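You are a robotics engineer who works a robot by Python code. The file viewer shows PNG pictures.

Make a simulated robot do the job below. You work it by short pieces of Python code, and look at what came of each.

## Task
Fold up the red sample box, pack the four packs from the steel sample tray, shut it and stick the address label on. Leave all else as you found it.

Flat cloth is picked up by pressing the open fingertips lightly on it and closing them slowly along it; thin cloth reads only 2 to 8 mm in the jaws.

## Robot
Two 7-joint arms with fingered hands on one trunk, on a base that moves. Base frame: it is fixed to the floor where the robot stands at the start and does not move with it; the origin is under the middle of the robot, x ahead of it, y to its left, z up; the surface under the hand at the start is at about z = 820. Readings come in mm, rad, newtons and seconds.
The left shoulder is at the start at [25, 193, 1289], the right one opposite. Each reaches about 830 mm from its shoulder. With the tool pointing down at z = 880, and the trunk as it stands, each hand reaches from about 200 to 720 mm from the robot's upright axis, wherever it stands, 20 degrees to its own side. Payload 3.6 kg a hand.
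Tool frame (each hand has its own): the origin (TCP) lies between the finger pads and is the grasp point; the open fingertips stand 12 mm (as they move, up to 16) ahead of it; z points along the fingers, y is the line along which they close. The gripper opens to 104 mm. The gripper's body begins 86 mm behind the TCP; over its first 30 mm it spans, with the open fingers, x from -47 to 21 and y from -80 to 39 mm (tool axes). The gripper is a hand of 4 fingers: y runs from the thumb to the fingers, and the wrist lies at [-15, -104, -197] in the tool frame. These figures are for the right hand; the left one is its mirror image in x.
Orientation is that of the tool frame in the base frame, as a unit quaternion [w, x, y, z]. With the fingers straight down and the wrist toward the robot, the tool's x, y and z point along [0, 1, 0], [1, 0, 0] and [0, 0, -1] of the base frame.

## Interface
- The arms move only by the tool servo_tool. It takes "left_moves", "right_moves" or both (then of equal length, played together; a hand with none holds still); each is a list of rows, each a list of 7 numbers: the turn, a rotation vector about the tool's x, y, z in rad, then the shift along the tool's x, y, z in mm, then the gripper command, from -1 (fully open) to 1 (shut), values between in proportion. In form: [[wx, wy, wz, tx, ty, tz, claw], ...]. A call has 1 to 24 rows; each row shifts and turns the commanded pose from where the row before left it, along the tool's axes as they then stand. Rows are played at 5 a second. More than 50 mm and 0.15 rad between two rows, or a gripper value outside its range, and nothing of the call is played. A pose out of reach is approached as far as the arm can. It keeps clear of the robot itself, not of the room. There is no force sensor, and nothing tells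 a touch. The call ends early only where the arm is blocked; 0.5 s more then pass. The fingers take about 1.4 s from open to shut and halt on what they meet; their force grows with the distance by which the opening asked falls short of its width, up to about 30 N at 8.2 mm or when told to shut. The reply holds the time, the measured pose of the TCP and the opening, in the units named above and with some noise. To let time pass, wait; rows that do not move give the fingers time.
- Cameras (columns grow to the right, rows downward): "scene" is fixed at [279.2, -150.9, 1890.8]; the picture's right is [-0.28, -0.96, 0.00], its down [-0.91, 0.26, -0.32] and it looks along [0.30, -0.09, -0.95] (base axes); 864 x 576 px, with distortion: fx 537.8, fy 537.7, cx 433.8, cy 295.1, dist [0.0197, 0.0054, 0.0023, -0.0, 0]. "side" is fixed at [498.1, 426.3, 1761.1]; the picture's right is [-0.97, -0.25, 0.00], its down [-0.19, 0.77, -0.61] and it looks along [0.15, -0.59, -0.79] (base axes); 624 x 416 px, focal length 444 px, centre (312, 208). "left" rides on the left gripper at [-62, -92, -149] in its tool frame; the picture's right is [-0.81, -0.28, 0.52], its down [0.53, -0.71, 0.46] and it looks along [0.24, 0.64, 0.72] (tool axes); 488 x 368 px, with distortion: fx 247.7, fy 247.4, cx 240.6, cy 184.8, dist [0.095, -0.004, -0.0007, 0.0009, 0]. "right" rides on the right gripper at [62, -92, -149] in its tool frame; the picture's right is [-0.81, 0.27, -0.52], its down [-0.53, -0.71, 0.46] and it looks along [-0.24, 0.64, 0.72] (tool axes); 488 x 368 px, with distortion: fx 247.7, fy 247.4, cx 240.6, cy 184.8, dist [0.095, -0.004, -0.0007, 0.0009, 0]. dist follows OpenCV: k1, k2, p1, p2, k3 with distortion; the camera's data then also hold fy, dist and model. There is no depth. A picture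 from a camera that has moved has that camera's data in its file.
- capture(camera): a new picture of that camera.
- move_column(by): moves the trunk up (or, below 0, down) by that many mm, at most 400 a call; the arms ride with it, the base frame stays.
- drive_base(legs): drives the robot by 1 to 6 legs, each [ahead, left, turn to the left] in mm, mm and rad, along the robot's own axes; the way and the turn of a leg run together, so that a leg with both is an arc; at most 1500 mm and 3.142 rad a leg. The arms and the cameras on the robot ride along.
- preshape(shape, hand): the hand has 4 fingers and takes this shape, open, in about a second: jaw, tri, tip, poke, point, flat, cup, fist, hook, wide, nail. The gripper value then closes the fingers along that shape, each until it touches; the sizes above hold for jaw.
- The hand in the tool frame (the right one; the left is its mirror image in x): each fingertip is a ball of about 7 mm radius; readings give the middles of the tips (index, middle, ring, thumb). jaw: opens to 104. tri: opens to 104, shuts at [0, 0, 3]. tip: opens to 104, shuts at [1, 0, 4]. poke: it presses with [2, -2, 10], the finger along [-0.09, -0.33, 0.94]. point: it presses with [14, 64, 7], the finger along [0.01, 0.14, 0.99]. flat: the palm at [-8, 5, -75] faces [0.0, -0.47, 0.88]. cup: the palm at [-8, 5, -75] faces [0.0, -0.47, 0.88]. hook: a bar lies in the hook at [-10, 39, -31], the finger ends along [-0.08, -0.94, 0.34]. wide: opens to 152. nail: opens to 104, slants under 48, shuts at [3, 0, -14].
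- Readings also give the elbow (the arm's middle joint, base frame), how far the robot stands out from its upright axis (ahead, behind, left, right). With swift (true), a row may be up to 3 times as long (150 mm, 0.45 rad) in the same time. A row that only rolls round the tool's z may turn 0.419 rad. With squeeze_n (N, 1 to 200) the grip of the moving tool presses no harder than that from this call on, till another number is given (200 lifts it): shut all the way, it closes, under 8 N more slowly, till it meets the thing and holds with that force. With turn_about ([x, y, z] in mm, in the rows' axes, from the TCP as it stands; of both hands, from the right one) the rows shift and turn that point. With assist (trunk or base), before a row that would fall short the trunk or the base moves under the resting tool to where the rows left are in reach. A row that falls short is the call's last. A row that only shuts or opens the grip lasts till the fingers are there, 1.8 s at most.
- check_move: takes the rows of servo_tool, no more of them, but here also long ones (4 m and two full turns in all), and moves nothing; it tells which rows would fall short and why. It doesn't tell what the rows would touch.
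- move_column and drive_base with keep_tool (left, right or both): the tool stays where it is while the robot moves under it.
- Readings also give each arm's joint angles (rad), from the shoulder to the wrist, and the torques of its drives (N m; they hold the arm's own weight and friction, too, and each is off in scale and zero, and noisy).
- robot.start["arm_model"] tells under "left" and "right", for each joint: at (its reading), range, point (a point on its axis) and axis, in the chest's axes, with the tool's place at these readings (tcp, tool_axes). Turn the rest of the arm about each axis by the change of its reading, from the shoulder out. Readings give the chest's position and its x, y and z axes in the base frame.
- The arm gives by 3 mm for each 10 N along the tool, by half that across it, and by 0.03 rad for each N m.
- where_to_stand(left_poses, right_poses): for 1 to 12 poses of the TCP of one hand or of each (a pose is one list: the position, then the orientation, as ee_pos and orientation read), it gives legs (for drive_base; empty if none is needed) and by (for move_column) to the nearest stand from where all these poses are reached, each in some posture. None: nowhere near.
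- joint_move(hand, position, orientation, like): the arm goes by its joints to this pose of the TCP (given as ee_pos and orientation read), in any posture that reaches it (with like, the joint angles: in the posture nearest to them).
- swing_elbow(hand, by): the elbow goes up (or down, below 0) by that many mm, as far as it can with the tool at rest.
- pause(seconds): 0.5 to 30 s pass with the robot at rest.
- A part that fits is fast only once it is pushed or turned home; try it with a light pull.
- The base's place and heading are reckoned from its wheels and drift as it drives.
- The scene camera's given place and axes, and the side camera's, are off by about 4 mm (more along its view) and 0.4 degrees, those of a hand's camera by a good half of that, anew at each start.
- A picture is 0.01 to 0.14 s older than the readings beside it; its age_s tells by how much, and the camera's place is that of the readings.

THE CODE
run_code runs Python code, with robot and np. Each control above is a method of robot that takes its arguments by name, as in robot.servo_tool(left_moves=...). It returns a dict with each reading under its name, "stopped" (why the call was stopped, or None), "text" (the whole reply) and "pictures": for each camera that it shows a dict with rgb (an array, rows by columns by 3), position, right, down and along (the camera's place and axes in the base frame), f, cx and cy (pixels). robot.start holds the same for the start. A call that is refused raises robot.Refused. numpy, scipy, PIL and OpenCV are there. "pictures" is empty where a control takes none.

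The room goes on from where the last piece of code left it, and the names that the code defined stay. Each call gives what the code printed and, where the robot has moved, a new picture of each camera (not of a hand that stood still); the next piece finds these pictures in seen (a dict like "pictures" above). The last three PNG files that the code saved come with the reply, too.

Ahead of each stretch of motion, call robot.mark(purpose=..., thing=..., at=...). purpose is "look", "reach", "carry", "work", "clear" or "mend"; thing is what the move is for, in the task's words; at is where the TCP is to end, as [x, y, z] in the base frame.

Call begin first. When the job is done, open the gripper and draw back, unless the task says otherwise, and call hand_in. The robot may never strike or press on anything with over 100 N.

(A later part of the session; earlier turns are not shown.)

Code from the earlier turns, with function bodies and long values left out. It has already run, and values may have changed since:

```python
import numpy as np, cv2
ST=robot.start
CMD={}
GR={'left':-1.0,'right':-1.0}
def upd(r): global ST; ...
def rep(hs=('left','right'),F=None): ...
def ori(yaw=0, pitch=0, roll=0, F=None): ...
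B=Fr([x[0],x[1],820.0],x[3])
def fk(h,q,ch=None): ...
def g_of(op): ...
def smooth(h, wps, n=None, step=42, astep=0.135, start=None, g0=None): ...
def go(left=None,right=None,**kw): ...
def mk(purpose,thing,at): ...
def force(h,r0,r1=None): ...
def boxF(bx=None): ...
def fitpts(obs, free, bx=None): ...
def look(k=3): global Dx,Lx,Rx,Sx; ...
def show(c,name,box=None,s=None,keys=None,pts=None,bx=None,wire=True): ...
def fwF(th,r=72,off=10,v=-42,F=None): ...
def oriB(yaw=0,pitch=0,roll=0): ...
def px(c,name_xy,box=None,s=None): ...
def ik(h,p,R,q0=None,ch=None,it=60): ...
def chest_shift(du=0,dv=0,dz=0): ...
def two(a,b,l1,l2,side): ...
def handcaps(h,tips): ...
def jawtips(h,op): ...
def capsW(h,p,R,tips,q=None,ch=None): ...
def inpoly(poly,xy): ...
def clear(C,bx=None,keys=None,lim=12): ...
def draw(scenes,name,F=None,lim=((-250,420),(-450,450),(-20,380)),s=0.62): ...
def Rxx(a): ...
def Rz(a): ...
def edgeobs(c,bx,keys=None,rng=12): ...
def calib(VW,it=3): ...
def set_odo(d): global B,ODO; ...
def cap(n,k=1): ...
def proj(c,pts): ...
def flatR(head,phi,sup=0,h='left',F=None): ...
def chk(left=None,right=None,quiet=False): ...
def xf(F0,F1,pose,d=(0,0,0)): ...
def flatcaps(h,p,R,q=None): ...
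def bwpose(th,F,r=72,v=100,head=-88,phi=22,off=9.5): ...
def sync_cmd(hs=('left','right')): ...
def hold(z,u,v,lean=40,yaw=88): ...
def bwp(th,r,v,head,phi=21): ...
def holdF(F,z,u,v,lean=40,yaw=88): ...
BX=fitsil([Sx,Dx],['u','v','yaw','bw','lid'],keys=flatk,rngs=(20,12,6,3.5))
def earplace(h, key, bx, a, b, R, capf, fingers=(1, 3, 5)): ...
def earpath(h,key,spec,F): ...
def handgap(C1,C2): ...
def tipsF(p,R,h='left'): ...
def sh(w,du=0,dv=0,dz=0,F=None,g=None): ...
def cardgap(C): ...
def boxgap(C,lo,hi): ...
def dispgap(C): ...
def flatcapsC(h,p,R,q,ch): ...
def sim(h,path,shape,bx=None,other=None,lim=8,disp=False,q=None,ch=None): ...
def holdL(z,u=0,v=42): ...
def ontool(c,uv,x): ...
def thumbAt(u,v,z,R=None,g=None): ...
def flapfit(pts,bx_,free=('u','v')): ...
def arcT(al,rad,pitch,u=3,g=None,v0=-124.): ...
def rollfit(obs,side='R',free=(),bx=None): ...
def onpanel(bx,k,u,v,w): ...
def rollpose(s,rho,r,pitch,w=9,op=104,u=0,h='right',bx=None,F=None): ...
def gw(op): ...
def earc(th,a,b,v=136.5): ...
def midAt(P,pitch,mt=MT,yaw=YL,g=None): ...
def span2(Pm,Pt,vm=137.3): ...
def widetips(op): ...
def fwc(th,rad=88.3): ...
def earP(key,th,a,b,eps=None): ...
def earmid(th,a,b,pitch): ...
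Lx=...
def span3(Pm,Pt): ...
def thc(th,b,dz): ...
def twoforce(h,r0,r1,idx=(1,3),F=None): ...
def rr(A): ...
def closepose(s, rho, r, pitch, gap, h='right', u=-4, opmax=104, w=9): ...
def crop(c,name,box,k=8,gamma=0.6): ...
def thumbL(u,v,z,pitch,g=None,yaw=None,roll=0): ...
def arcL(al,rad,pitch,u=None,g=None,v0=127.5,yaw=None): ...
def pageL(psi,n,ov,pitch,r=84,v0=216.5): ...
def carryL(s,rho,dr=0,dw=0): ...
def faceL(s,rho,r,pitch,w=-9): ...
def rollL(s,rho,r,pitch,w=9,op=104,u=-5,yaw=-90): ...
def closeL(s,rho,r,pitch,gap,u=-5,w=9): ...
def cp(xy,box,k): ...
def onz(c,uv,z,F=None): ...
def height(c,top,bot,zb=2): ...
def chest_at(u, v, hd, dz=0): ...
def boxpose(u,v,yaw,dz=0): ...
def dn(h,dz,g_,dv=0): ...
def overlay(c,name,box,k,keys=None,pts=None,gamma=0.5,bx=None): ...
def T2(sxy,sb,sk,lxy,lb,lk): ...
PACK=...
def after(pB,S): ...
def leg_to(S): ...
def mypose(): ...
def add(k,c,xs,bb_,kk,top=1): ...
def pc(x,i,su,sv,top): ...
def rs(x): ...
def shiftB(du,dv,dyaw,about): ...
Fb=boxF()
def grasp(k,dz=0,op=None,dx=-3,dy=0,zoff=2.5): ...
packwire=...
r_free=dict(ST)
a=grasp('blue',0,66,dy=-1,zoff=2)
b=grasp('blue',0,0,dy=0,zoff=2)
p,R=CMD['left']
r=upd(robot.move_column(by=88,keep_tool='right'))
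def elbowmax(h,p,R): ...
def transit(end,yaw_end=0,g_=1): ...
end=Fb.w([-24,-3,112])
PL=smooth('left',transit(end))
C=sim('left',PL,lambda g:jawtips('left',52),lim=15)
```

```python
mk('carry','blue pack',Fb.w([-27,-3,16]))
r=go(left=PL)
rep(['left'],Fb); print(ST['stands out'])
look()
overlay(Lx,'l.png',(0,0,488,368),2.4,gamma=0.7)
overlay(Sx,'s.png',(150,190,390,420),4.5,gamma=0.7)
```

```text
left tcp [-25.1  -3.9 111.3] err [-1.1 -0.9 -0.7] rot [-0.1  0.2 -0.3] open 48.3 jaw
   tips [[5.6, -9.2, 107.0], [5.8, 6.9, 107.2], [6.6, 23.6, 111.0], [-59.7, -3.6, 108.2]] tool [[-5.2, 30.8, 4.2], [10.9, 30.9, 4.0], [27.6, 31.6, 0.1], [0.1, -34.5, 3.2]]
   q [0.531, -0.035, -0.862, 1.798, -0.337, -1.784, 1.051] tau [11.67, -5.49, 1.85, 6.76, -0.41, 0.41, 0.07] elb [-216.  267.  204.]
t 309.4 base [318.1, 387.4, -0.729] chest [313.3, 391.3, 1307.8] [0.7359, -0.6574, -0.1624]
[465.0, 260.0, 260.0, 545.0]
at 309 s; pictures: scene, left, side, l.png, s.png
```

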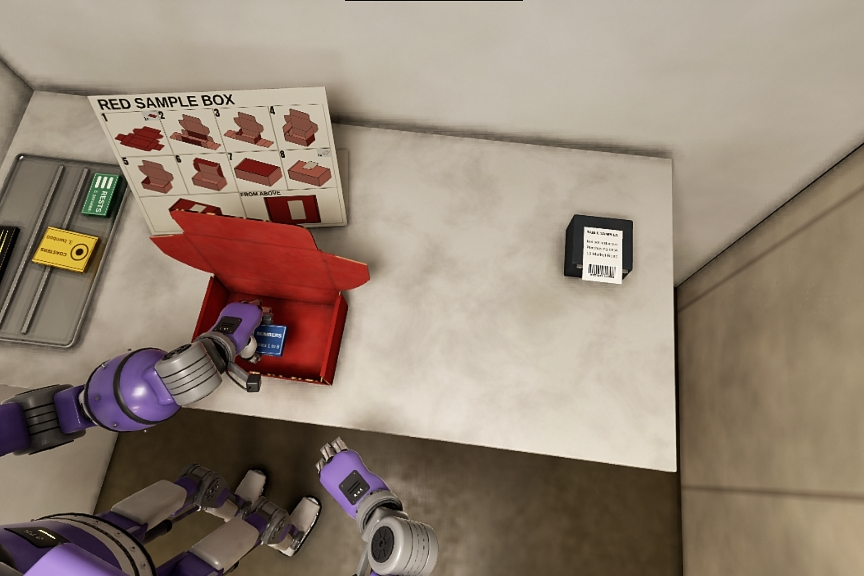

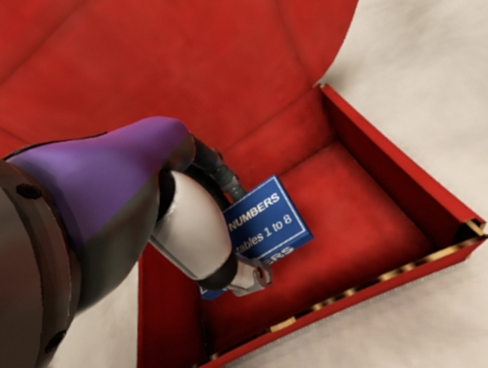

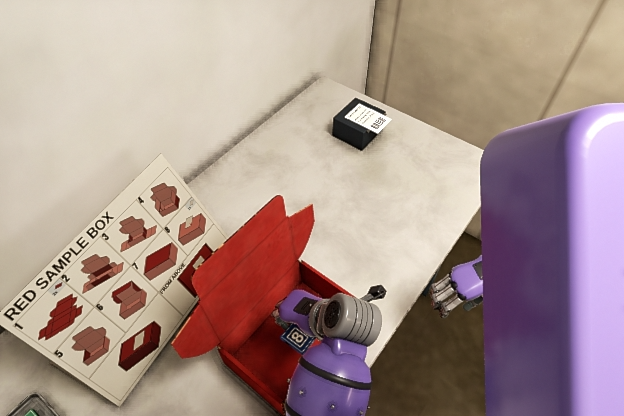

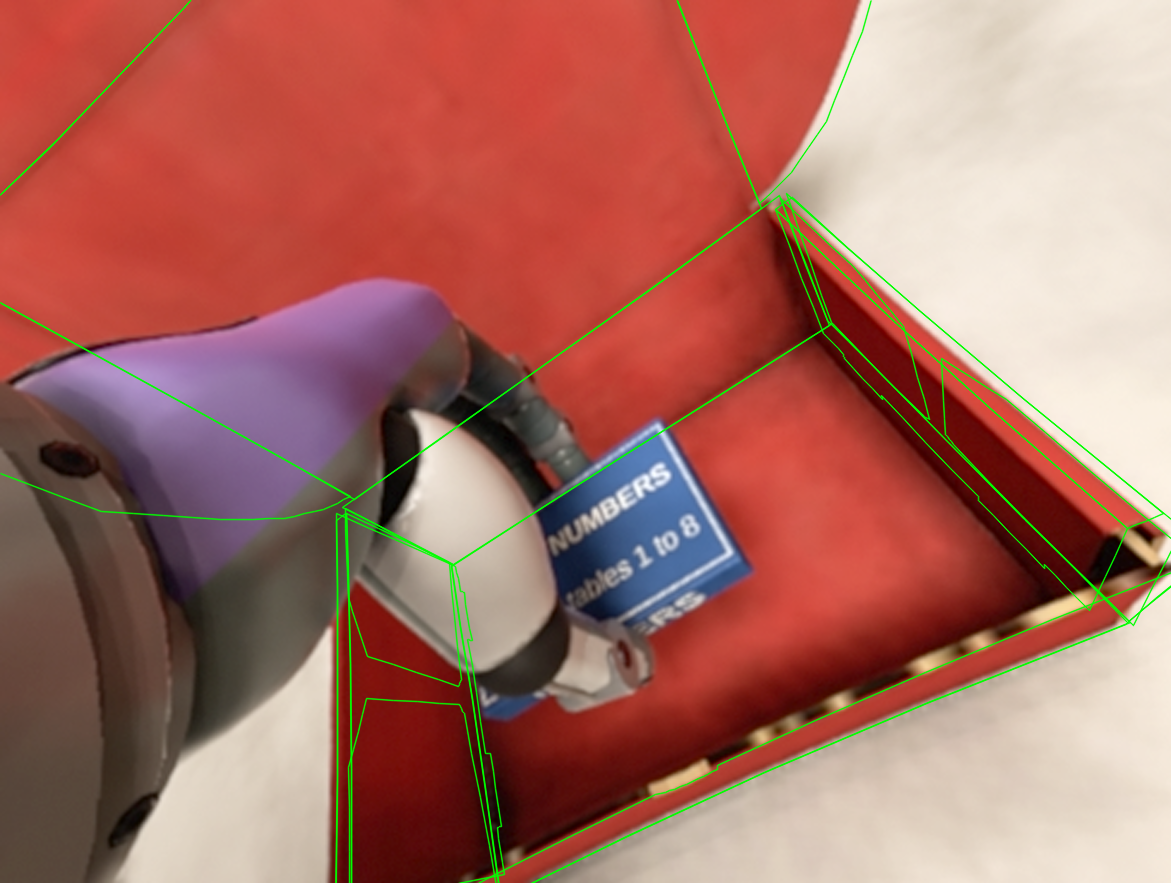

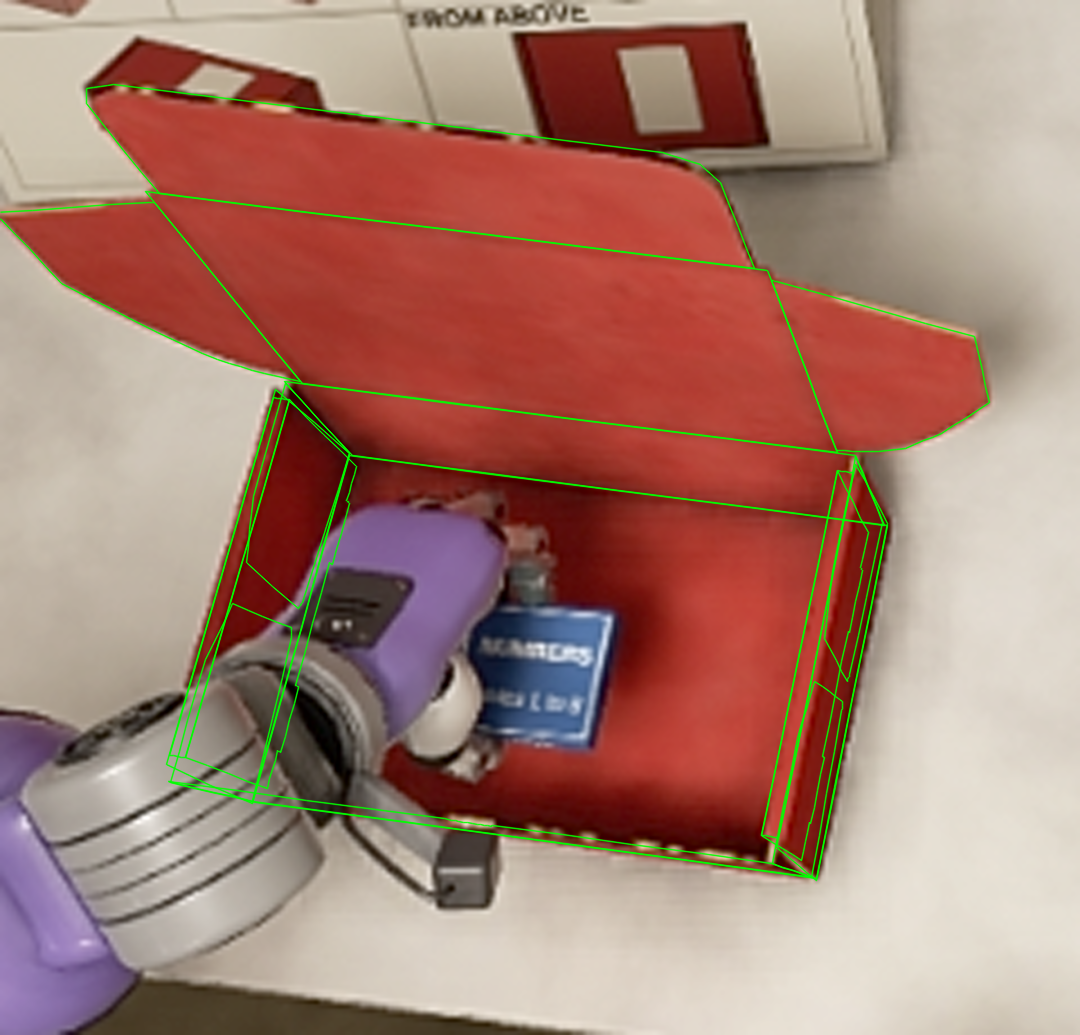

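```python
look()
print(BX)
rep(['left','right'],boxF())
import inspect
crop(Sx,'s.png',(150,190,390,420),4)
crop(Dx,'d.png',(130,150,430,416),3)
crop(Lx,'l.png',(0,0,488,368),2)
```

```text
{'fw': 85, 'bw': 86.02861744230914, 'lid': -1.9, 'tuck': 0, 'efL': 90, 'ebL': 90, 'dL': 0, 'sL': 90, 'tL': 90, 'iL': 90, 'efR': 90, 'ebR': 90, 'dR': 0, 'sR': 90, 'tR': 90, 'iR': 90, 'u': 43.42168881723583, 'v': 305.5650005327297, 'yaw': -0.6519031121070343, 'z': 1.5, 'tilt': 0, 'roll': 0}
left tcp [-25.1  -3.9 111.3] err [-1.1 -0.9 -0.7] rot [-0.1  0.2 -0.3] open 48.3 jaw
   tips [[5.6, -9.2, 107.0], [5.8, 6.9, 107.2], [6.6, 23.6, 111.0], [-59.7, -3.6, 108.2]] tool [[-5.2, 30.8, 4.2], [10.9, 30.9, 4.0], [27.6, 31.6, 0.1], [0.1, -34.5, 3.2]]
   q [0.531, -0.035, -0.862, 1.798, -0.337, -1.784, 1.051] tau [11.67, -5.49, 1.85, 6.76, -0.41, 0.41, 0.07] elb [-216.  267.  204.]
right tcp [-240.7 -202.4  133.5] err [-0.4  0.7  0.2] rot [ 0.  -0.1 -0. ] open 39.5 jaw
   tips [[-228.1, -177.0, 134.9], [-215.2, -187.0, 134.7], [-203.3, -197.2, 137.7], [-257.0, -224.6, 125.6]] tool [[5.3, 27.6, 3.5], [-11.0, 27.4, 3.6], [-26.7, 27.0, 0.5], [-0.3, -28.5, 3.0]]
   q [-0.443, 0.979, 0.393, 2.039, 1.77, -1.173, -1.216] tau [3.72, 9.22, 5.45, 3.91, 0.86, 0.24, 0.04] elb [-593. -264.  333.]
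t 309.4 base [318.1, 387.4, -0.729] chest [313.3, 391.3, 1307.8] [0.7359, -0.6574, -0.1624]
at 309 s; pictures: s.png, d.png, l.png
```

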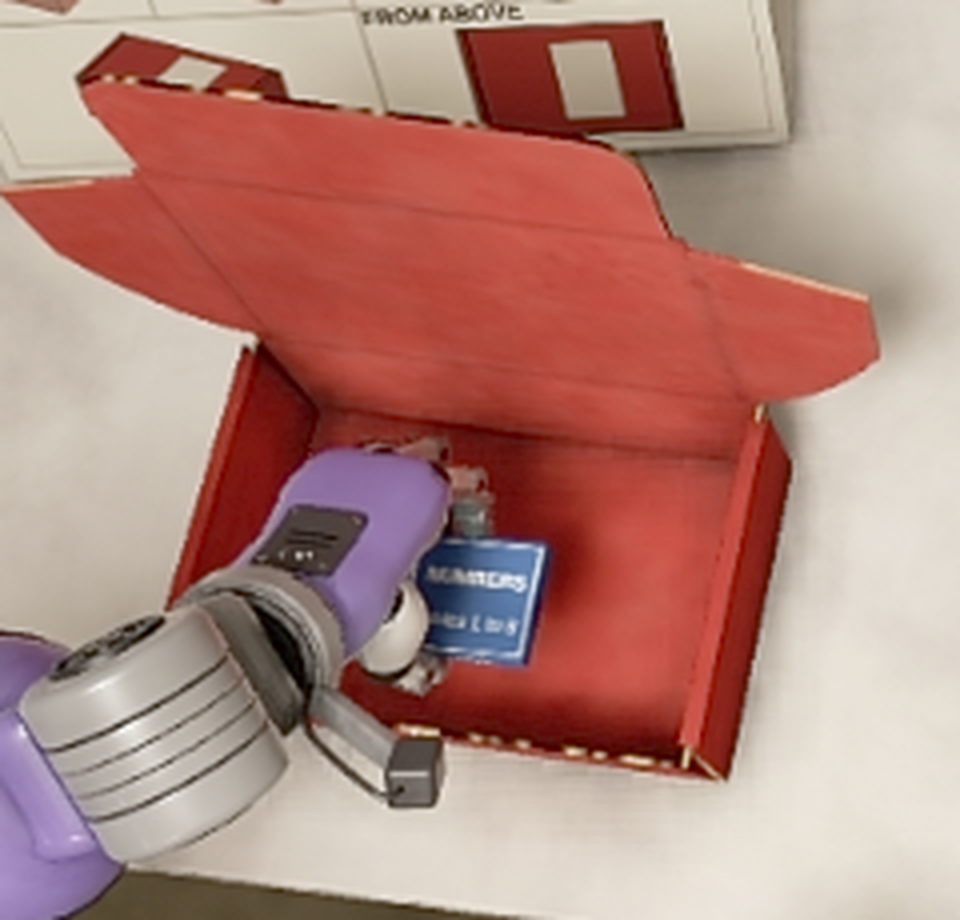

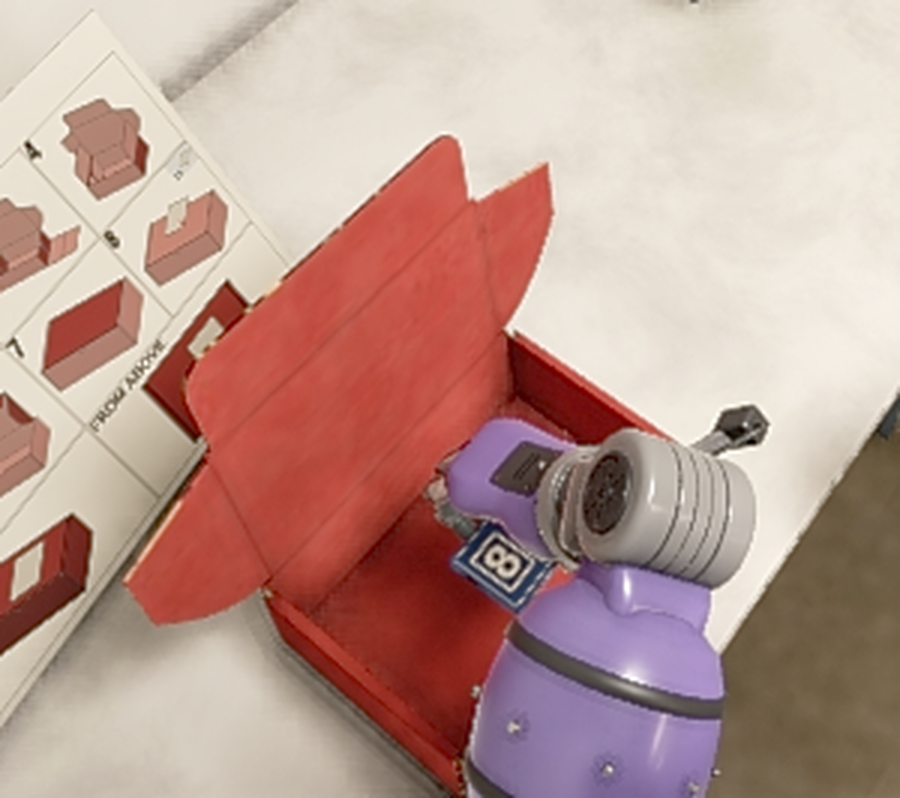

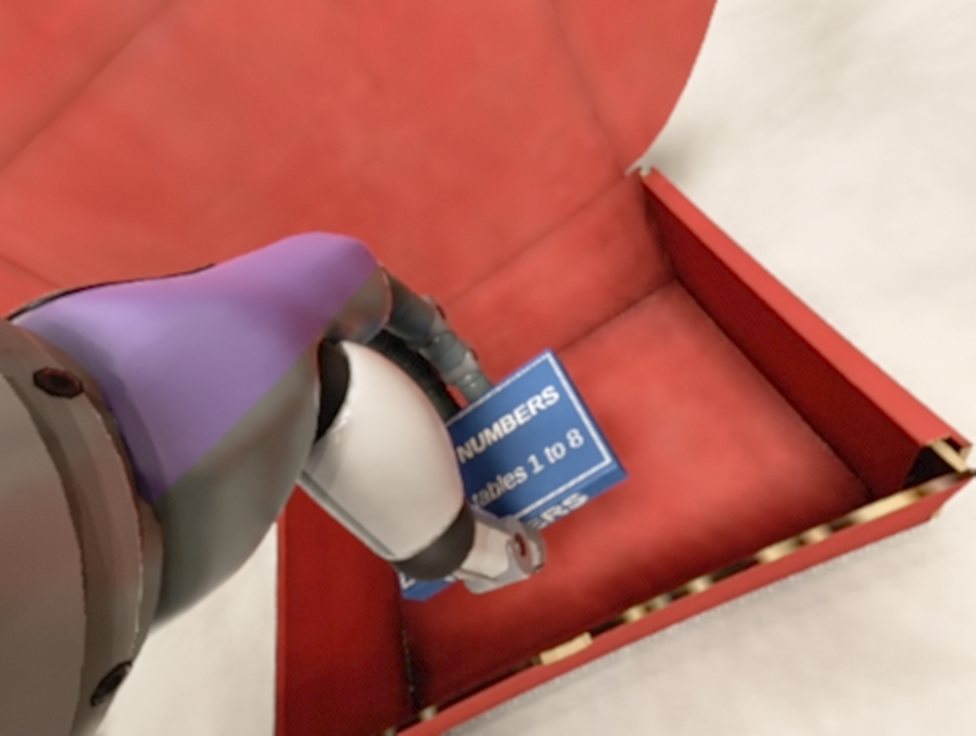

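```python
Fb=boxF()
for pit in (0,-4):
    path=smooth('left',[(Fb.w([-22,-2,60]),ori(0,pit,0,Fb),None),(Fb.w([-22,-2,15]),ori(0,pit,0,Fb),None)],step=30)
    path2=[(p,R,g_of(55)) for p,R,g in path]+[(path[-1][0],path[-1][1],g_of(63))]
    sim('left',path2,'jaw',lim=14)
print(GR)
```

```text
0 [[11.0, 8.0, 94.0], [-59.0, -3.0, 95.0]] ik 0 q4 1.76 {}  
1 [[12.0, 9.0, 70.0], [-58.0, -2.0, 71.0]] ik 0 q4 1.71 {'fw/t1': 12, 'fw/t2': 13}  
2 [[12.0, 9.0, 46.0], [-57.0, -2.0, 47.0]] ik 0 q4 1.65 {'fw/t1': 8, 'fw/t2': 9}  
3 [[12.0, 9.0, 22.0], [-57.0, -2.0, 23.0]] ik 0 q4 1.58 {'base/i2': 11, 'base/m2': 11, 'base/t2': 12, 'fw/t1': 6, 'fw/t2': 7, 'table/m2': 14}  
4 [[12.0, 9.0, 11.0], [-57.0, -2.0, 13.0]] ik 0 q4 1.55 {'base/i2': 1, 'base/m2': 0, 'base/r2': 4, 'base/t2': 2, 'fw/t0': 13, 'fw/t1': 5, 'fw/t2': 6, 'table/i2': 4, 'table/m2': 3, 'table/r2': 7, 'table/t2': 5}  
5 [[16.0, 9.0, 11.0], [-61.0, -2.0, 13.0]] ik 0 q4 1.55 {'base/i2': 1, 'base/m2': 0, 'base/r2': 4, 'base/t2': 2, 'fw/t0': 12, 'fw/t1': 2, 'fw/t2': 3, 'table/i2': 4, 'table/m2': 3, 'table/r2': 7, 'table/t2': 5}  
0 [[11.0, 8.0, 93.0], [-59.0, -3.0, 96.0]] ik 0 q4 1.76 {}  
1 [[12.0, 9.0, 68.0], [-58.0, -2.0, 73.0]] ik 0 q4 1.7 {}  
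2 [[12.0, 9.0, 43.0], [-58.0, -2.0, 50.0]] ik 0 q4 1.64 {'fw/t1': 10, 'fw/t2': 11}  
3 [[12.0, 9.0, 19.0], [-58.0, -2.0, 26.0]] ik 0 q4 1.57 {'base/i2': 9, 'base/m2': 8, 'base/r2': 12, 'fw/t1': 8, 'fw/t2': 9, 'table/i2': 12, 'table/m2': 11}  
4 [[12.0, 9.0, 9.0], [-58.0, -2.0, 15.0]] ik 0 q4 1.54 {'base/i2': -2, 'base/m2': -2, 'base/r2': 2, 'base/t2': 4, 'fw/t1': 7, 'fw/t2': 8, 'table/i2': 1, 'table/m2': 1, 'table/r2': 5, 'table/t2': 7}  
5 [[16.0, 9.0, 8.0], [-62.0, -2.0, 15.0]] ik 0 q4 1.54 {'base/i2': -2, 'base/m2': -3, 'base/r2': 1, 'base/t2': 4, 'fw/t1': 4, 'fw/t2': 5, 'table/i2': 1, 'table/m2': 0, 'table/r2': 4, 'table/t2': 7}  
{'left': 1.0, 'right': 0.23076923076923073}
at 309 s; pictures: none, as the robot has not moved
```

```python
end=Fb.w([-23.5,-1,15.2])
mk('carry','blue pack into the box',end)
r0=dict(ST)
path=smooth('left',[(end,ori(0,0,0,Fb),None)],step=30)
go(left=path)
rep(['left'],Fb)
print(force('left',r0))
look()
crop(Lx,'l.png',(0,0,488,368),2)
crop(Sx,'s.png',(150,190,390,420),4)
```

```text
left tcp [-24.2   0.6  15.3] err [-0.7  1.6  0.1] rot [-0.   0.2 -0.3] open 48.3 jaw
   tips [[6.6, -4.8, 11.0], [6.7, 11.3, 11.2], [7.5, 28.0, 15.1], [-58.7, 0.9, 12.2]] tool [[-5.2, 30.8, 4.2], [10.9, 30.9, 4.0], [27.6, 31.6, 0.1], [0.1, -34.5, 3.2]]
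   q [0.452, 0.007, -0.892, 1.578, -0.365, -1.508, 1.178] tau [9.98, -4.11, 1.6, 7.82, -0.6, 0.36, 0.06] elb [-237.  286.  190.]
t 310.8 base [318.1, 387.4, -0.729] chest [313.5, 391.0, 1307.5] [0.7357, -0.6572, -0.164]
[-0.4 -0.7  0.5]
at 311 s; pictures: scene, left, side, l.png, s.png
```

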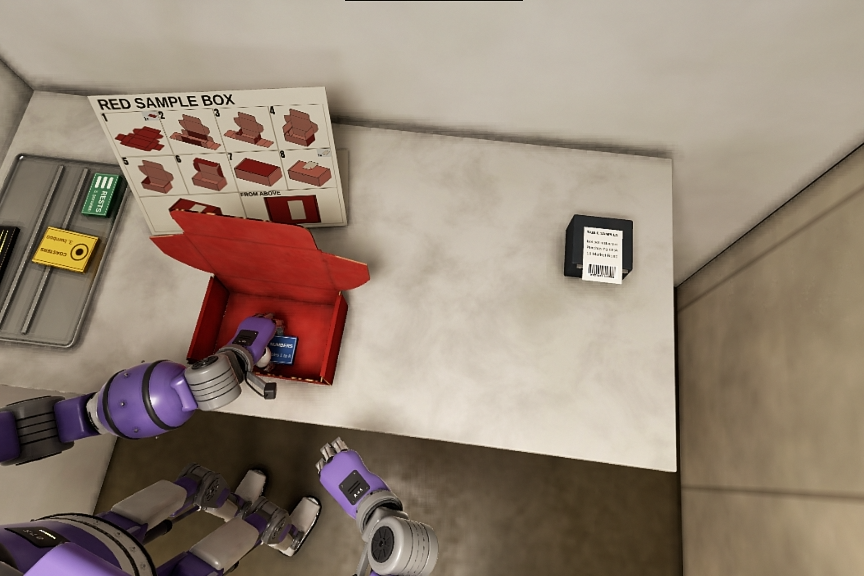

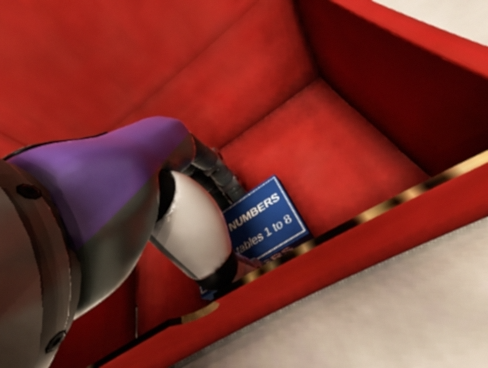

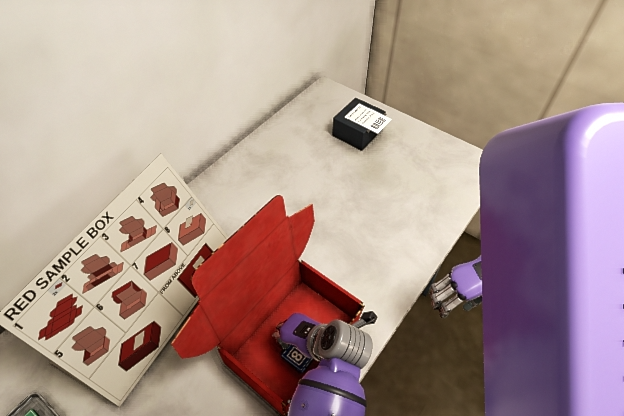

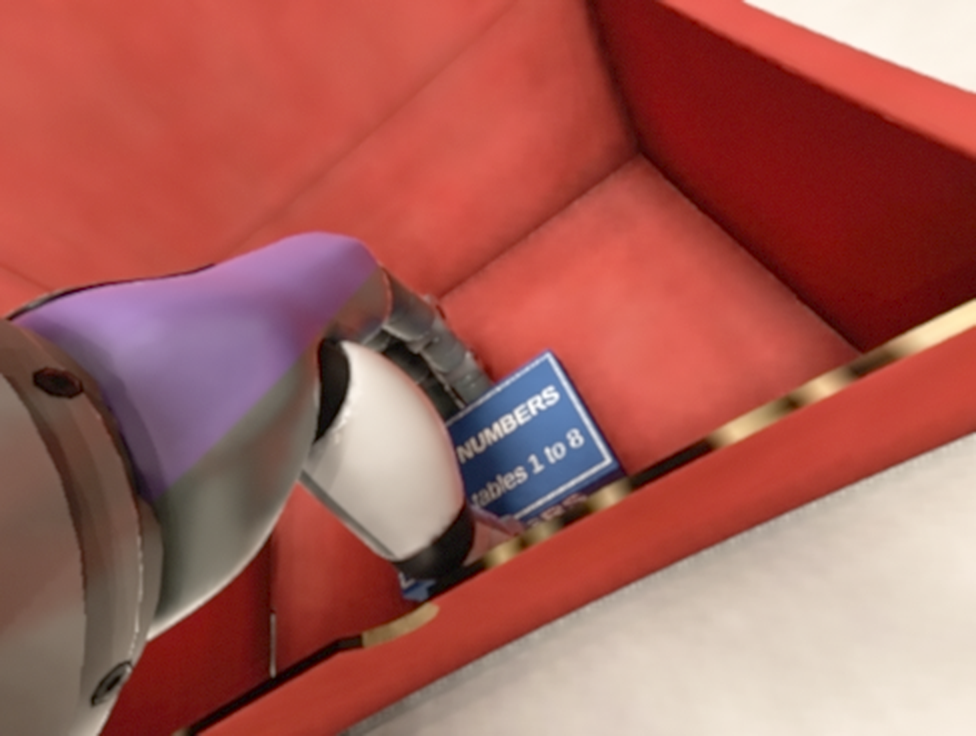

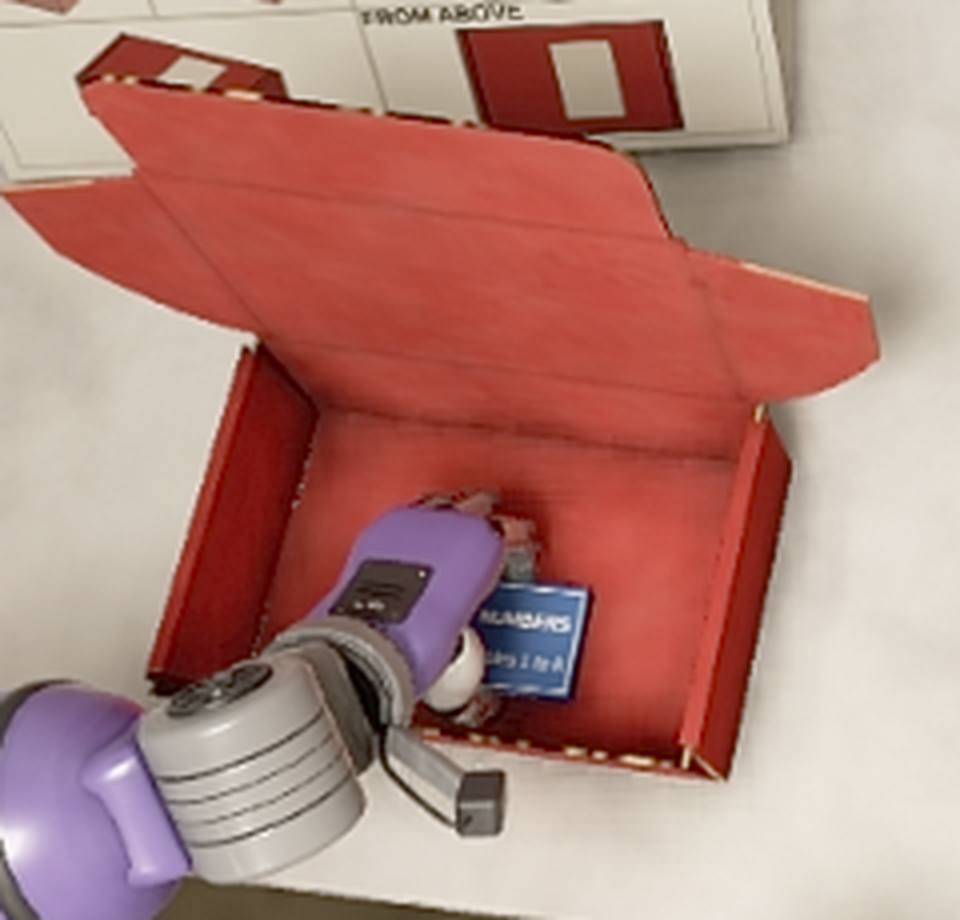

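```python
print(PACK)
k='black' if 'black' in PACK else list(PACK)[0]
hov=grasp(k,dz=45,op=52,zoff=2)
wps=[(Fb.w([-21,-1,70]),ori(0,0,0,Fb),g_of(57)),(Fb.w([-21,15,116]),ori(2,0,0,Fb),g_of(57)),(B.w([25,440,124]),ori(12,0),None),(B.w([45,620,120]),ori(42,0),None),(B.w([90,830,95]),ori(80,0),g_of(52)),hov]
path=smooth('left',wps,g0=g_of(57))
Cs=sim('left',path,'jaw',lim=14)
print([round(cardgap(C)) if np.isscalar(cardgap(C)) else cardgap(C) for C in Cs])
print(elbowmax('left',hov[0],hov[1]))
print(chk(left=path) if True else '')
```

```text
{'black': {'c': array([107.896, 922.068,   9.499]), 'yaw': np.float64(92.41290362963609), 'roll': np.float64(0.019877888530406302), 'w': np.float64(38.22905986839217), 'L': np.float64(209.16282883994967), 't': np.float64(10.377612848352722)}, 'blue': {'c': array([339.049, 878.378,  15.126]), 'yaw': np.float64(0.8172636122687739), 'roll': np.float64(-6.435652487400138), 'w': np.float64(55.31296106081318), 'L': np.float64(88.86539587457612), 't': np.float64(10.852841039637699)}, 'yellow': {'c': array([174.56 , 783.682,  14.555]), 'yaw': np.float64(-4.341614130713458), 'roll': np.float64(6.179434663274724), 'w': np.float64(80.20014166208), 'L': np.float64(104.79078321218091), 't': np.float64(13.0114794139947)}, 'green': {'c': array([311.462, 756.065,   9.669]), 'yaw': np.float64(0.9889136954366187), 'roll': np.float64(0.05681252620251392), 'w': np.float64(100.70815550368323), 'L': np.float64(53.42177871810659), 't': np.float64(11.611856275454693)}}
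0 [[13.0, 9.0, 36.0], [-59.0, -2.0, 37.0]] ik 0 q4 1.63 {'fw/t1': 6, 'fw/t2': 7}  
1 [[15.0, 11.0, 76.0], [-57.0, -0.0, 77.0]] ik 0 q4 1.73 {}  
2 [[14.0, 27.0, 112.0], [-57.0, 14.0, 114.0]] ik 0 q4 1.85 {}  
3 [[13.0, 60.0, 117.0], [-57.0, 42.0, 118.0]] ik 0 q4 1.94 {}  
4 [[12.0, 107.0, 119.0], [-57.0, 85.0, 121.0]] ik 0 q4 2.06 {}  
5 [[12.0, 153.0, 120.0], [-56.0, 127.0, 122.0]] ik 0 q4 2.16 {}  
6 [[12.0, 197.0, 120.0], [-52.0, 163.0, 121.0]] ik 0 q4 2.21 {}  
7 [[13.0, 240.0, 119.0], [-47.0, 199.0, 121.0]] ik 0 q4 2.25 {}  
8 [[14.0, 283.0, 118.0], [-41.0, 235.0, 120.0]] ik 0 q4 2.28 {}  
9 [[16.0, 325.0, 117.0], [-33.0, 271.0, 118.0]] ik 0 q4 2.29 {}  
10 [[18.0, 366.0, 115.0], [-24.0, 307.0, 117.0]] ik 0 q4 2.27 {}  
11 [[20.0, 407.0, 112.0], [-13.0, 344.0, 114.0]] ik 0 q4 2.24 {}  
12 [[24.0, 447.0, 109.0], [-2.0, 381.0, 110.0]] ik 0 q4 2.18 {}  
13 [[28.0, 487.0, 104.0], [11.0, 419.0, 105.0]] ik 0 q4 2.1 {}  
14 [[32.0, 525.0, 97.0], [24.0, 457.0, 99.0]] ik 0 q4 2.0 {}  
15 [[35.0, 562.0, 90.0], [36.0, 494.0, 92.0]] ik 0 q4 1.89 {}  
16 [[40.0, 598.0, 79.0], [47.0, 531.0, 81.0]] ik 0 q4 1.76 {}  
17 [[45.0, 634.0, 64.0], [57.0, 567.0, 65.0]] ik 0 q4 1.6 {}  
18 [[48.0, 650.0, 56.0], [62.0, 583.0, 57.0]] ik 0 q4 1.52 {}  
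[(213, 'm1'), (228, 'm1'), (242, 'r2'), (241, 'r2'), (235, 'm1'), (228, 'm2'), (219, 'i2'), (209, 'i2'), (199, 'i2'), (190, 'i2'), (188, 'i2'), (195, 'i2'), (209, 'i2'), (219, 't2'), (211, 'cam'), (200, 'cam'), (202, 'cam'), (211, 'cam'), (219, 'cam')]
(476, 910)
every row is in reach
True
at 311 s; pictures: scene, side
```

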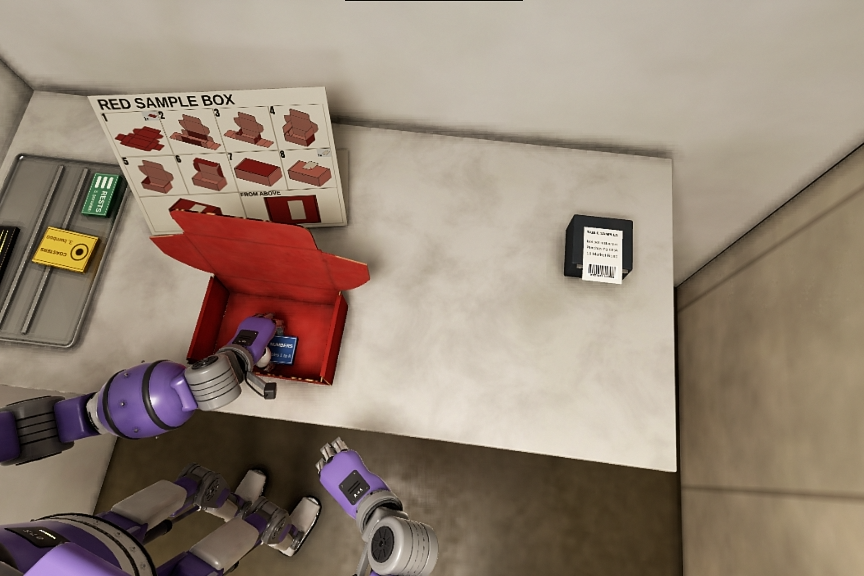

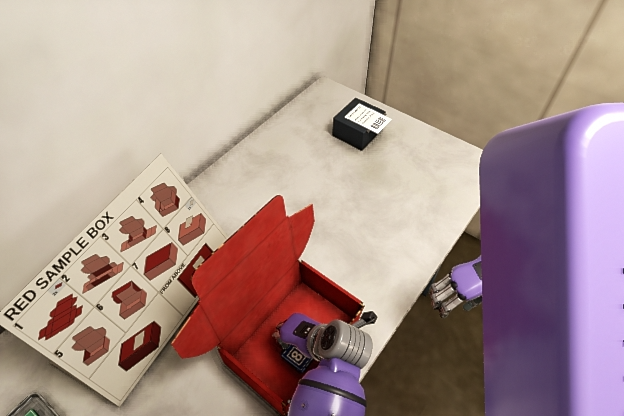

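```python
p,R=CMD['left']
mk('clear','blue pack',Fb.w([-21,15,116]))
go(left=[(p,R,g_of(59))])
print(ST['left_opening'])
wps=[(Fb.w([-21,-1,70]),ori(0,0,0,Fb),g_of(59)),(Fb.w([-21,15,116]),ori(2,0,0,Fb),g_of(59)),(B.w([25,440,124]),ori(12,0),None),(B.w([45,620,120]),ori(42,0),None),(B.w([90,830,95]),ori(80,0),g_of(52)),hov]
path=smooth('left',wps)
mk('reach','black chopsticks pack',hov[0])
go(left=path)
rep(['left'],B)
look()
crop(Lx,'l.png',(0,0,488,368),2)
crop(Sx,'s.png',(150,190,390,420),4)
```

```text
60.1
left tcp [110.  923.8  60.3] err [-0.9  1.6  0.3] rot [-0.1  0.1 -0. ] open 51.8 jaw
   tips [[114.8, 956.7, 56.1], [97.7, 957.8, 56.1], [80.9, 956.3, 59.0], [110.8, 889.5, 57.5]] tool [[-6.1, 32.7, 4.1], [10.9, 34.5, 4.1], [27.7, 33.7, 1.3], [0.6, -34.3, 2.9]]
   q [0.222, 0.553, 0.365, 1.515, -0.154, -1.735, 1.463] tau [7.51, 10.67, 3.61, 6.34, -0.62, 0.2, 0.14] elb [-189.  799.  224.]
t 316.4 base [318.1, 387.4, -0.729] chest [313.4, 391.0, 1307.5] [0.7357, -0.6572, -0.164]
at 316 s; pictures: scene, left, side, l.png, s.png
```

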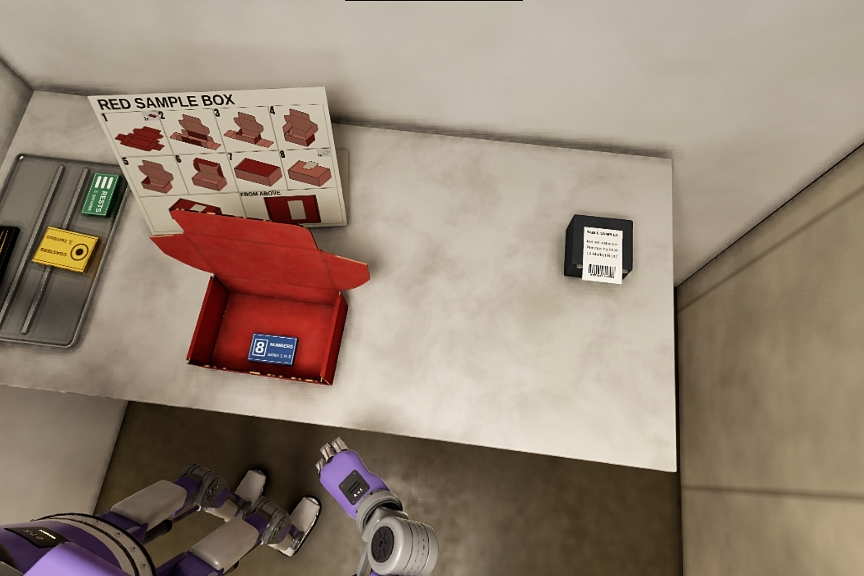

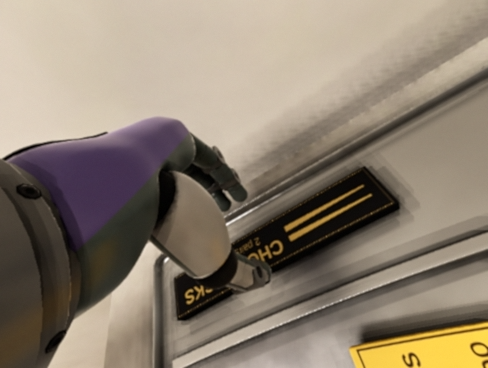

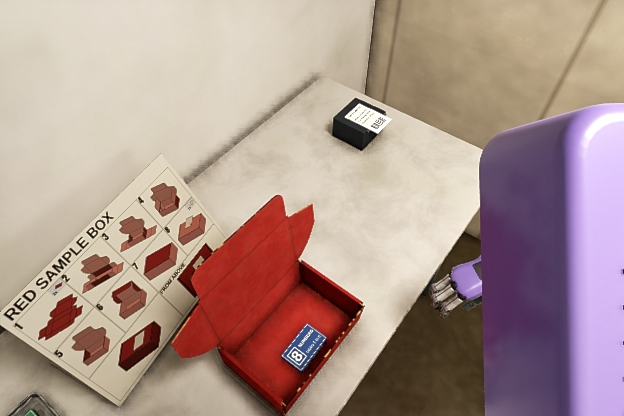

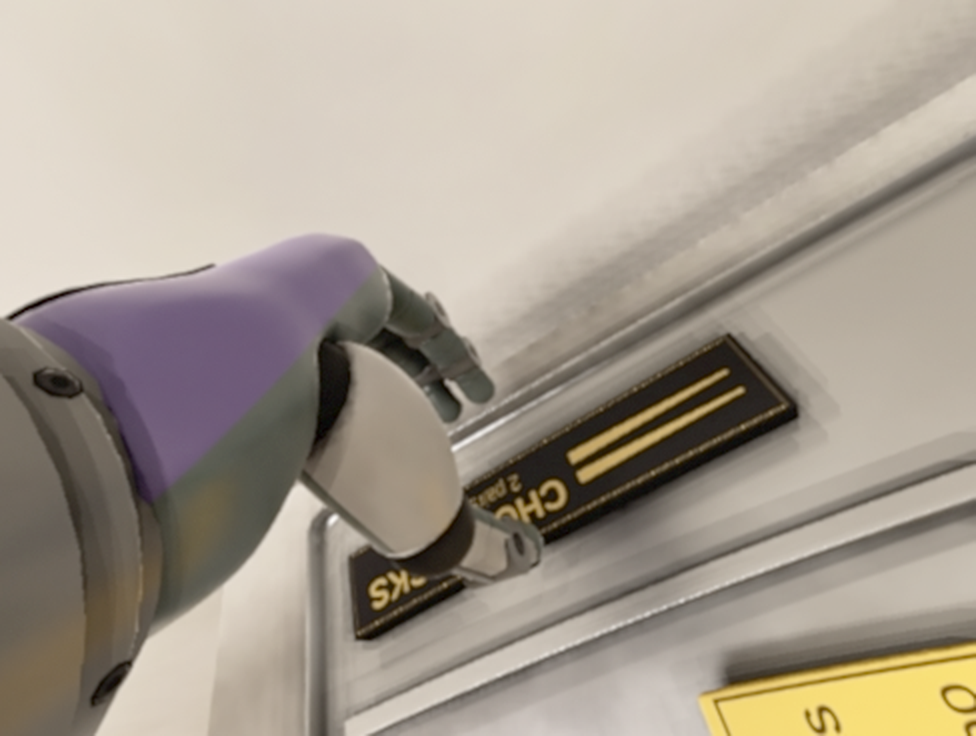

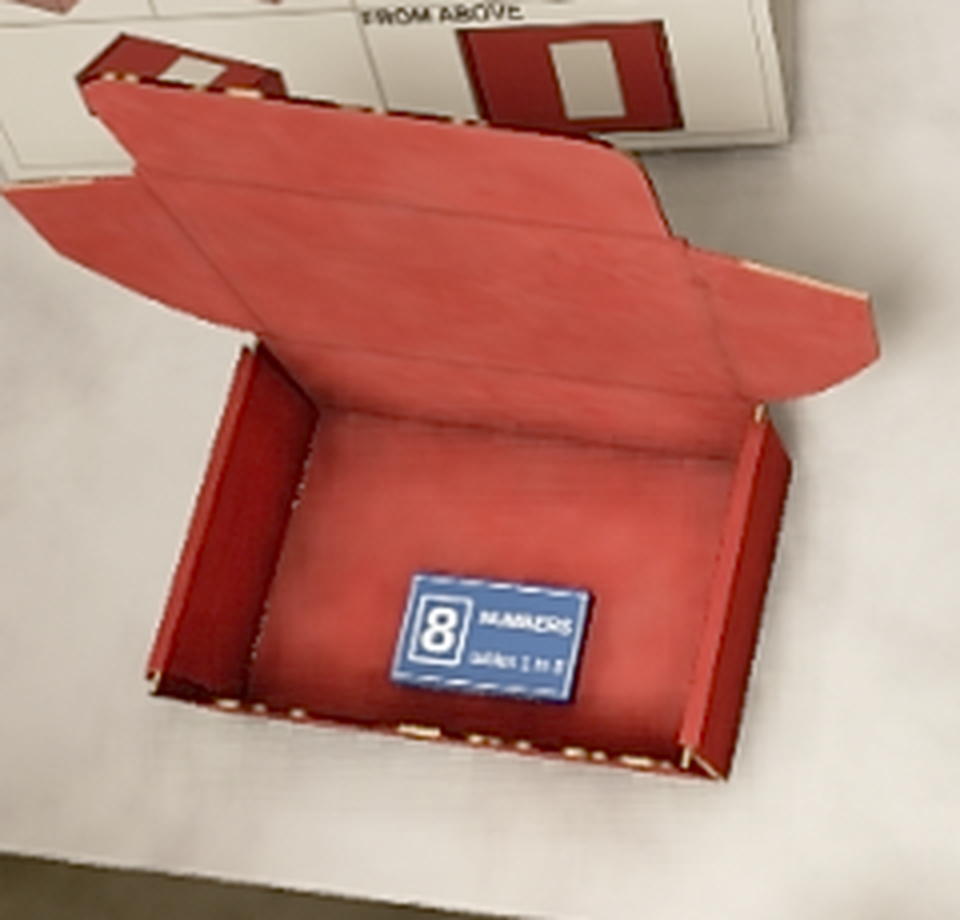

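```python
W=packwire('black')
show(Lx,'l.png',(140,130,440,340),4,pts=list(W),wire=False)
# top corners in L picture (2x crop coordinates)
for nm,xy in {'far-left':(728,335),'far-right':(797,405),'near-right':(357,628),'near-left':(349,555)}.items():
    print(nm,B.l(onz(Lx,cp(xy,(0,0,488,368),2),820+14.7)).round(1))
print(B.l(W).round(1))
for xy in [(415,573),(592,590),(571,702),(391,683)]:
    print(Fb.l(onz(Sx,cp(xy,(150,190,390,420),4),820+14)).round(1))
```

```text
far-left [-607.4  434.7   14.7]
far-right [-663.5  542.4   14.7]
near-right [-61.8 819.4  14.7]
near-left [-10.4 720.   14.7]
[[213.2 907.4  14.7]
 [213.2 907.4   4.3]
 [211.6 945.6  14.7]
 [211.6 945.6   4.3]
 [  4.2 898.6  14.7]
 [  4.2 898.6   4.3]
 [  2.6 936.8  14.7]
 [  2.6 936.8   4.3]]
[-666.4 -343.9   14. ]
[-657.6 -362.1   14. ]
[-669.2 -367.7   14. ]
[-677.8 -349.3   14. ]
at 316 s; pictures: l.png
```

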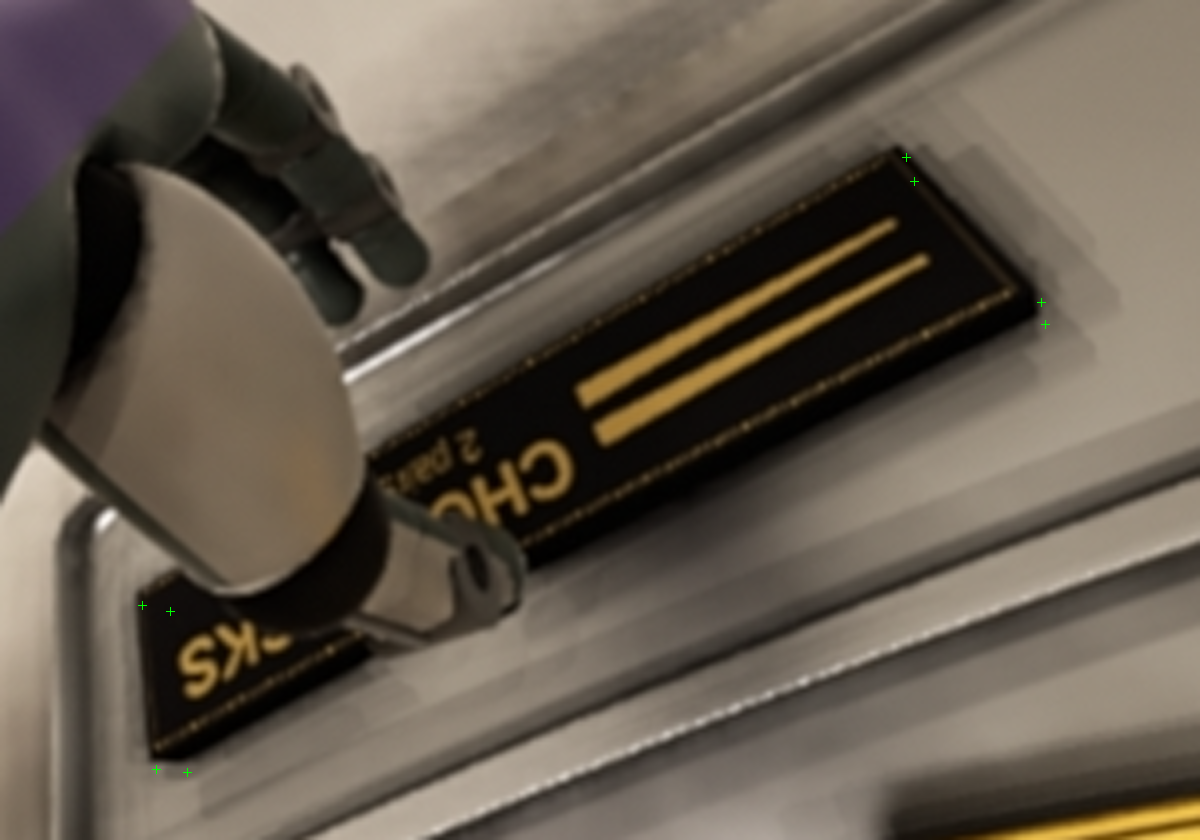

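```python
def ptz(c,uv,z):
    # intersection of pixel ray with plane z (above table), world coords
    from scipy.optimize import least_squares
    f=lambda x: (np.asarray(proj(c,np.array([[x[0],x[1],820+z]]))).ravel()[:2]-np.asarray(uv))
    a=c['position']; d=np.array(c['along']); t=(820+z-a[2])/d[2] if d[2]<-0.2 else 200
    x0=(a+t*d)[:2]
    r=least_squares(f,x0); return np.array([r.x[0],r.x[1],820+z])
P=[]
for xy in [(897,147),(1034,288),(151,757),(138,594)]:
    q=B.l(ptz(Lx,(140+xy[0]/4-0.5,130+xy[1]/4-0.5),14.7)); P.append(q); print(q.round(1))
P=np.array(P); print(P.mean(0))
for xy in [(415,573),(592,590),(571,702),(391,683)]:
    print(Fb.l(ptz(Sx,(150+xy[0]/4-0.5,190+xy[1]/4-0.5),14)).round(1))
```

```text
[211.4 948.8  14.7]
[213.8 910.2  14.7]
[  2.7 901.8  14.7]
[  1.5 940.1  14.7]
[107.344 925.2    14.7  ]
[-1.9 46.2 14. ]
[  1.4 -44.2  14. ]
[-55.8 -46.4  14. ]
[-58.3  44.2  14. ]
at 316 s; pictures: none, as the robot has not moved
```

```python
bxx=np.array((140,130,440,340))
for xy in [(345,347),(640,185),(345,378),(420,338),(640,222),(900,75),(900,40),(130,505)]:
    print(xy,[onz(Lx,cp(xy,bxx,4),z)[:2].round(1).tolist() for z in (4,11,16)])
PACK['black']['c']=np.array([107.5,924.6,9.5])
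g=grasp('black',op=46,dy=-2.5,zoff=2)
tt=jawtips('left',46); print(B.l(g[0]+tt@g[1].T).round(1))
```

```text
(345, 347) [[71.1, 982.4], [74.7, 977.3], [77.2, 973.6]]
(640, 185) [[162.4, 980.1], [163.0, 975.0], [163.3, 971.4]]
(345, 378) [[68.8, 973.4], [72.5, 968.5], [75.1, 965.1]]
(420, 338) [[93.4, 972.6], [96.2, 967.8], [98.3, 964.4]]
(640, 222) [[158.2, 970.4], [158.9, 965.7], [159.3, 962.3]]
(900, 75) [[222.9, 971.0], [221.4, 966.2], [220.3, 962.9]]
(900, 40) [[227.6, 979.3], [225.9, 974.3], [224.8, 970.7]]
(130, 505) [[-8.9, 972.4], [-2.6, 967.6], [1.9, 964.2]]
[[115.3 952.5  11.4]
 [ 98.3 951.7  11. ]
 [ 81.9 952.   15. ]
 [111.9 891.3  12.4]]
at 316 s; pictures: none, as the robot has not moved
```

```python
g=grasp('black',op=48,dy=-0.5,zoff=2.2)
mk('reach','black chopsticks pack',g[0])
r0=dict(ST)
go(left=smooth('left',[g],step=25))
rep(['left'],B); print(force('left',r0))
go(left=[(g[0],g[1],1.0)],squeeze_n=14)
rep(['left'],B); print(force('left',r0))
look()
crop(Lx,'l.png',(100,100,488,368),3)
```

```text
left tcp [111.5 925.7  16.9] err [0.9 1.5 1.7] rot [ 0.1 -0.1 -0.2] open 47.3 jaw
   tips [[116.4, 955.4, 13.1], [98.9, 956.2, 12.5], [83.6, 956.8, 15.6], [112.7, 895.1, 15.0]] tool [[-6.1, 29.5, 3.9], [11.4, 31.0, 4.5], [26.6, 32.2, 1.3], [0.0, -30.6, 1.8]]
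   q [0.234, 0.52, 0.34, 1.381, -0.187, -1.6, 1.51] tau [7.12, 8.64, 1.88, 5.71, -0.05, 0.02, 0.07] elb [-186.  788.  220.]
t 317.4 base [318.1, 387.4, -0.729] chest [313.1, 390.0, 1307.0] [0.7358, -0.6572, -0.1634]
[0.5 2.1 2.2]
left tcp [111.9 925.5  17.1] err [1.4 1.2 1.9] rot [ 0.  -0.1 -0.2] open 36.1 jaw
   tips [[118.0, 949.8, 12.4], [100.9, 949.2, 13.1], [82.7, 948.6, 16.4], [112.7, 896.4, 14.5]] tool [[-7.0, 24.1, 4.7], [10.1, 24.2, 4.0], [28.3, 24.3, 0.7], [0.3, -29.1, 2.6]]
   q [0.234, 0.518, 0.34, 1.382, -0.185, -1.6, 1.51] tau [5.8, 8.44, 1.98, 5.32, -0.1, -0.1, 0.03] elb [-186.  788.  220.]
t 318.1 base [318.1, 387.4, -0.729] chest [313.3, 390.0, 1306.9] [0.7357, -0.6572, -0.1637]
[1.  0.9 4. ]
at 318 s; pictures: scene, left, side, l.png
```

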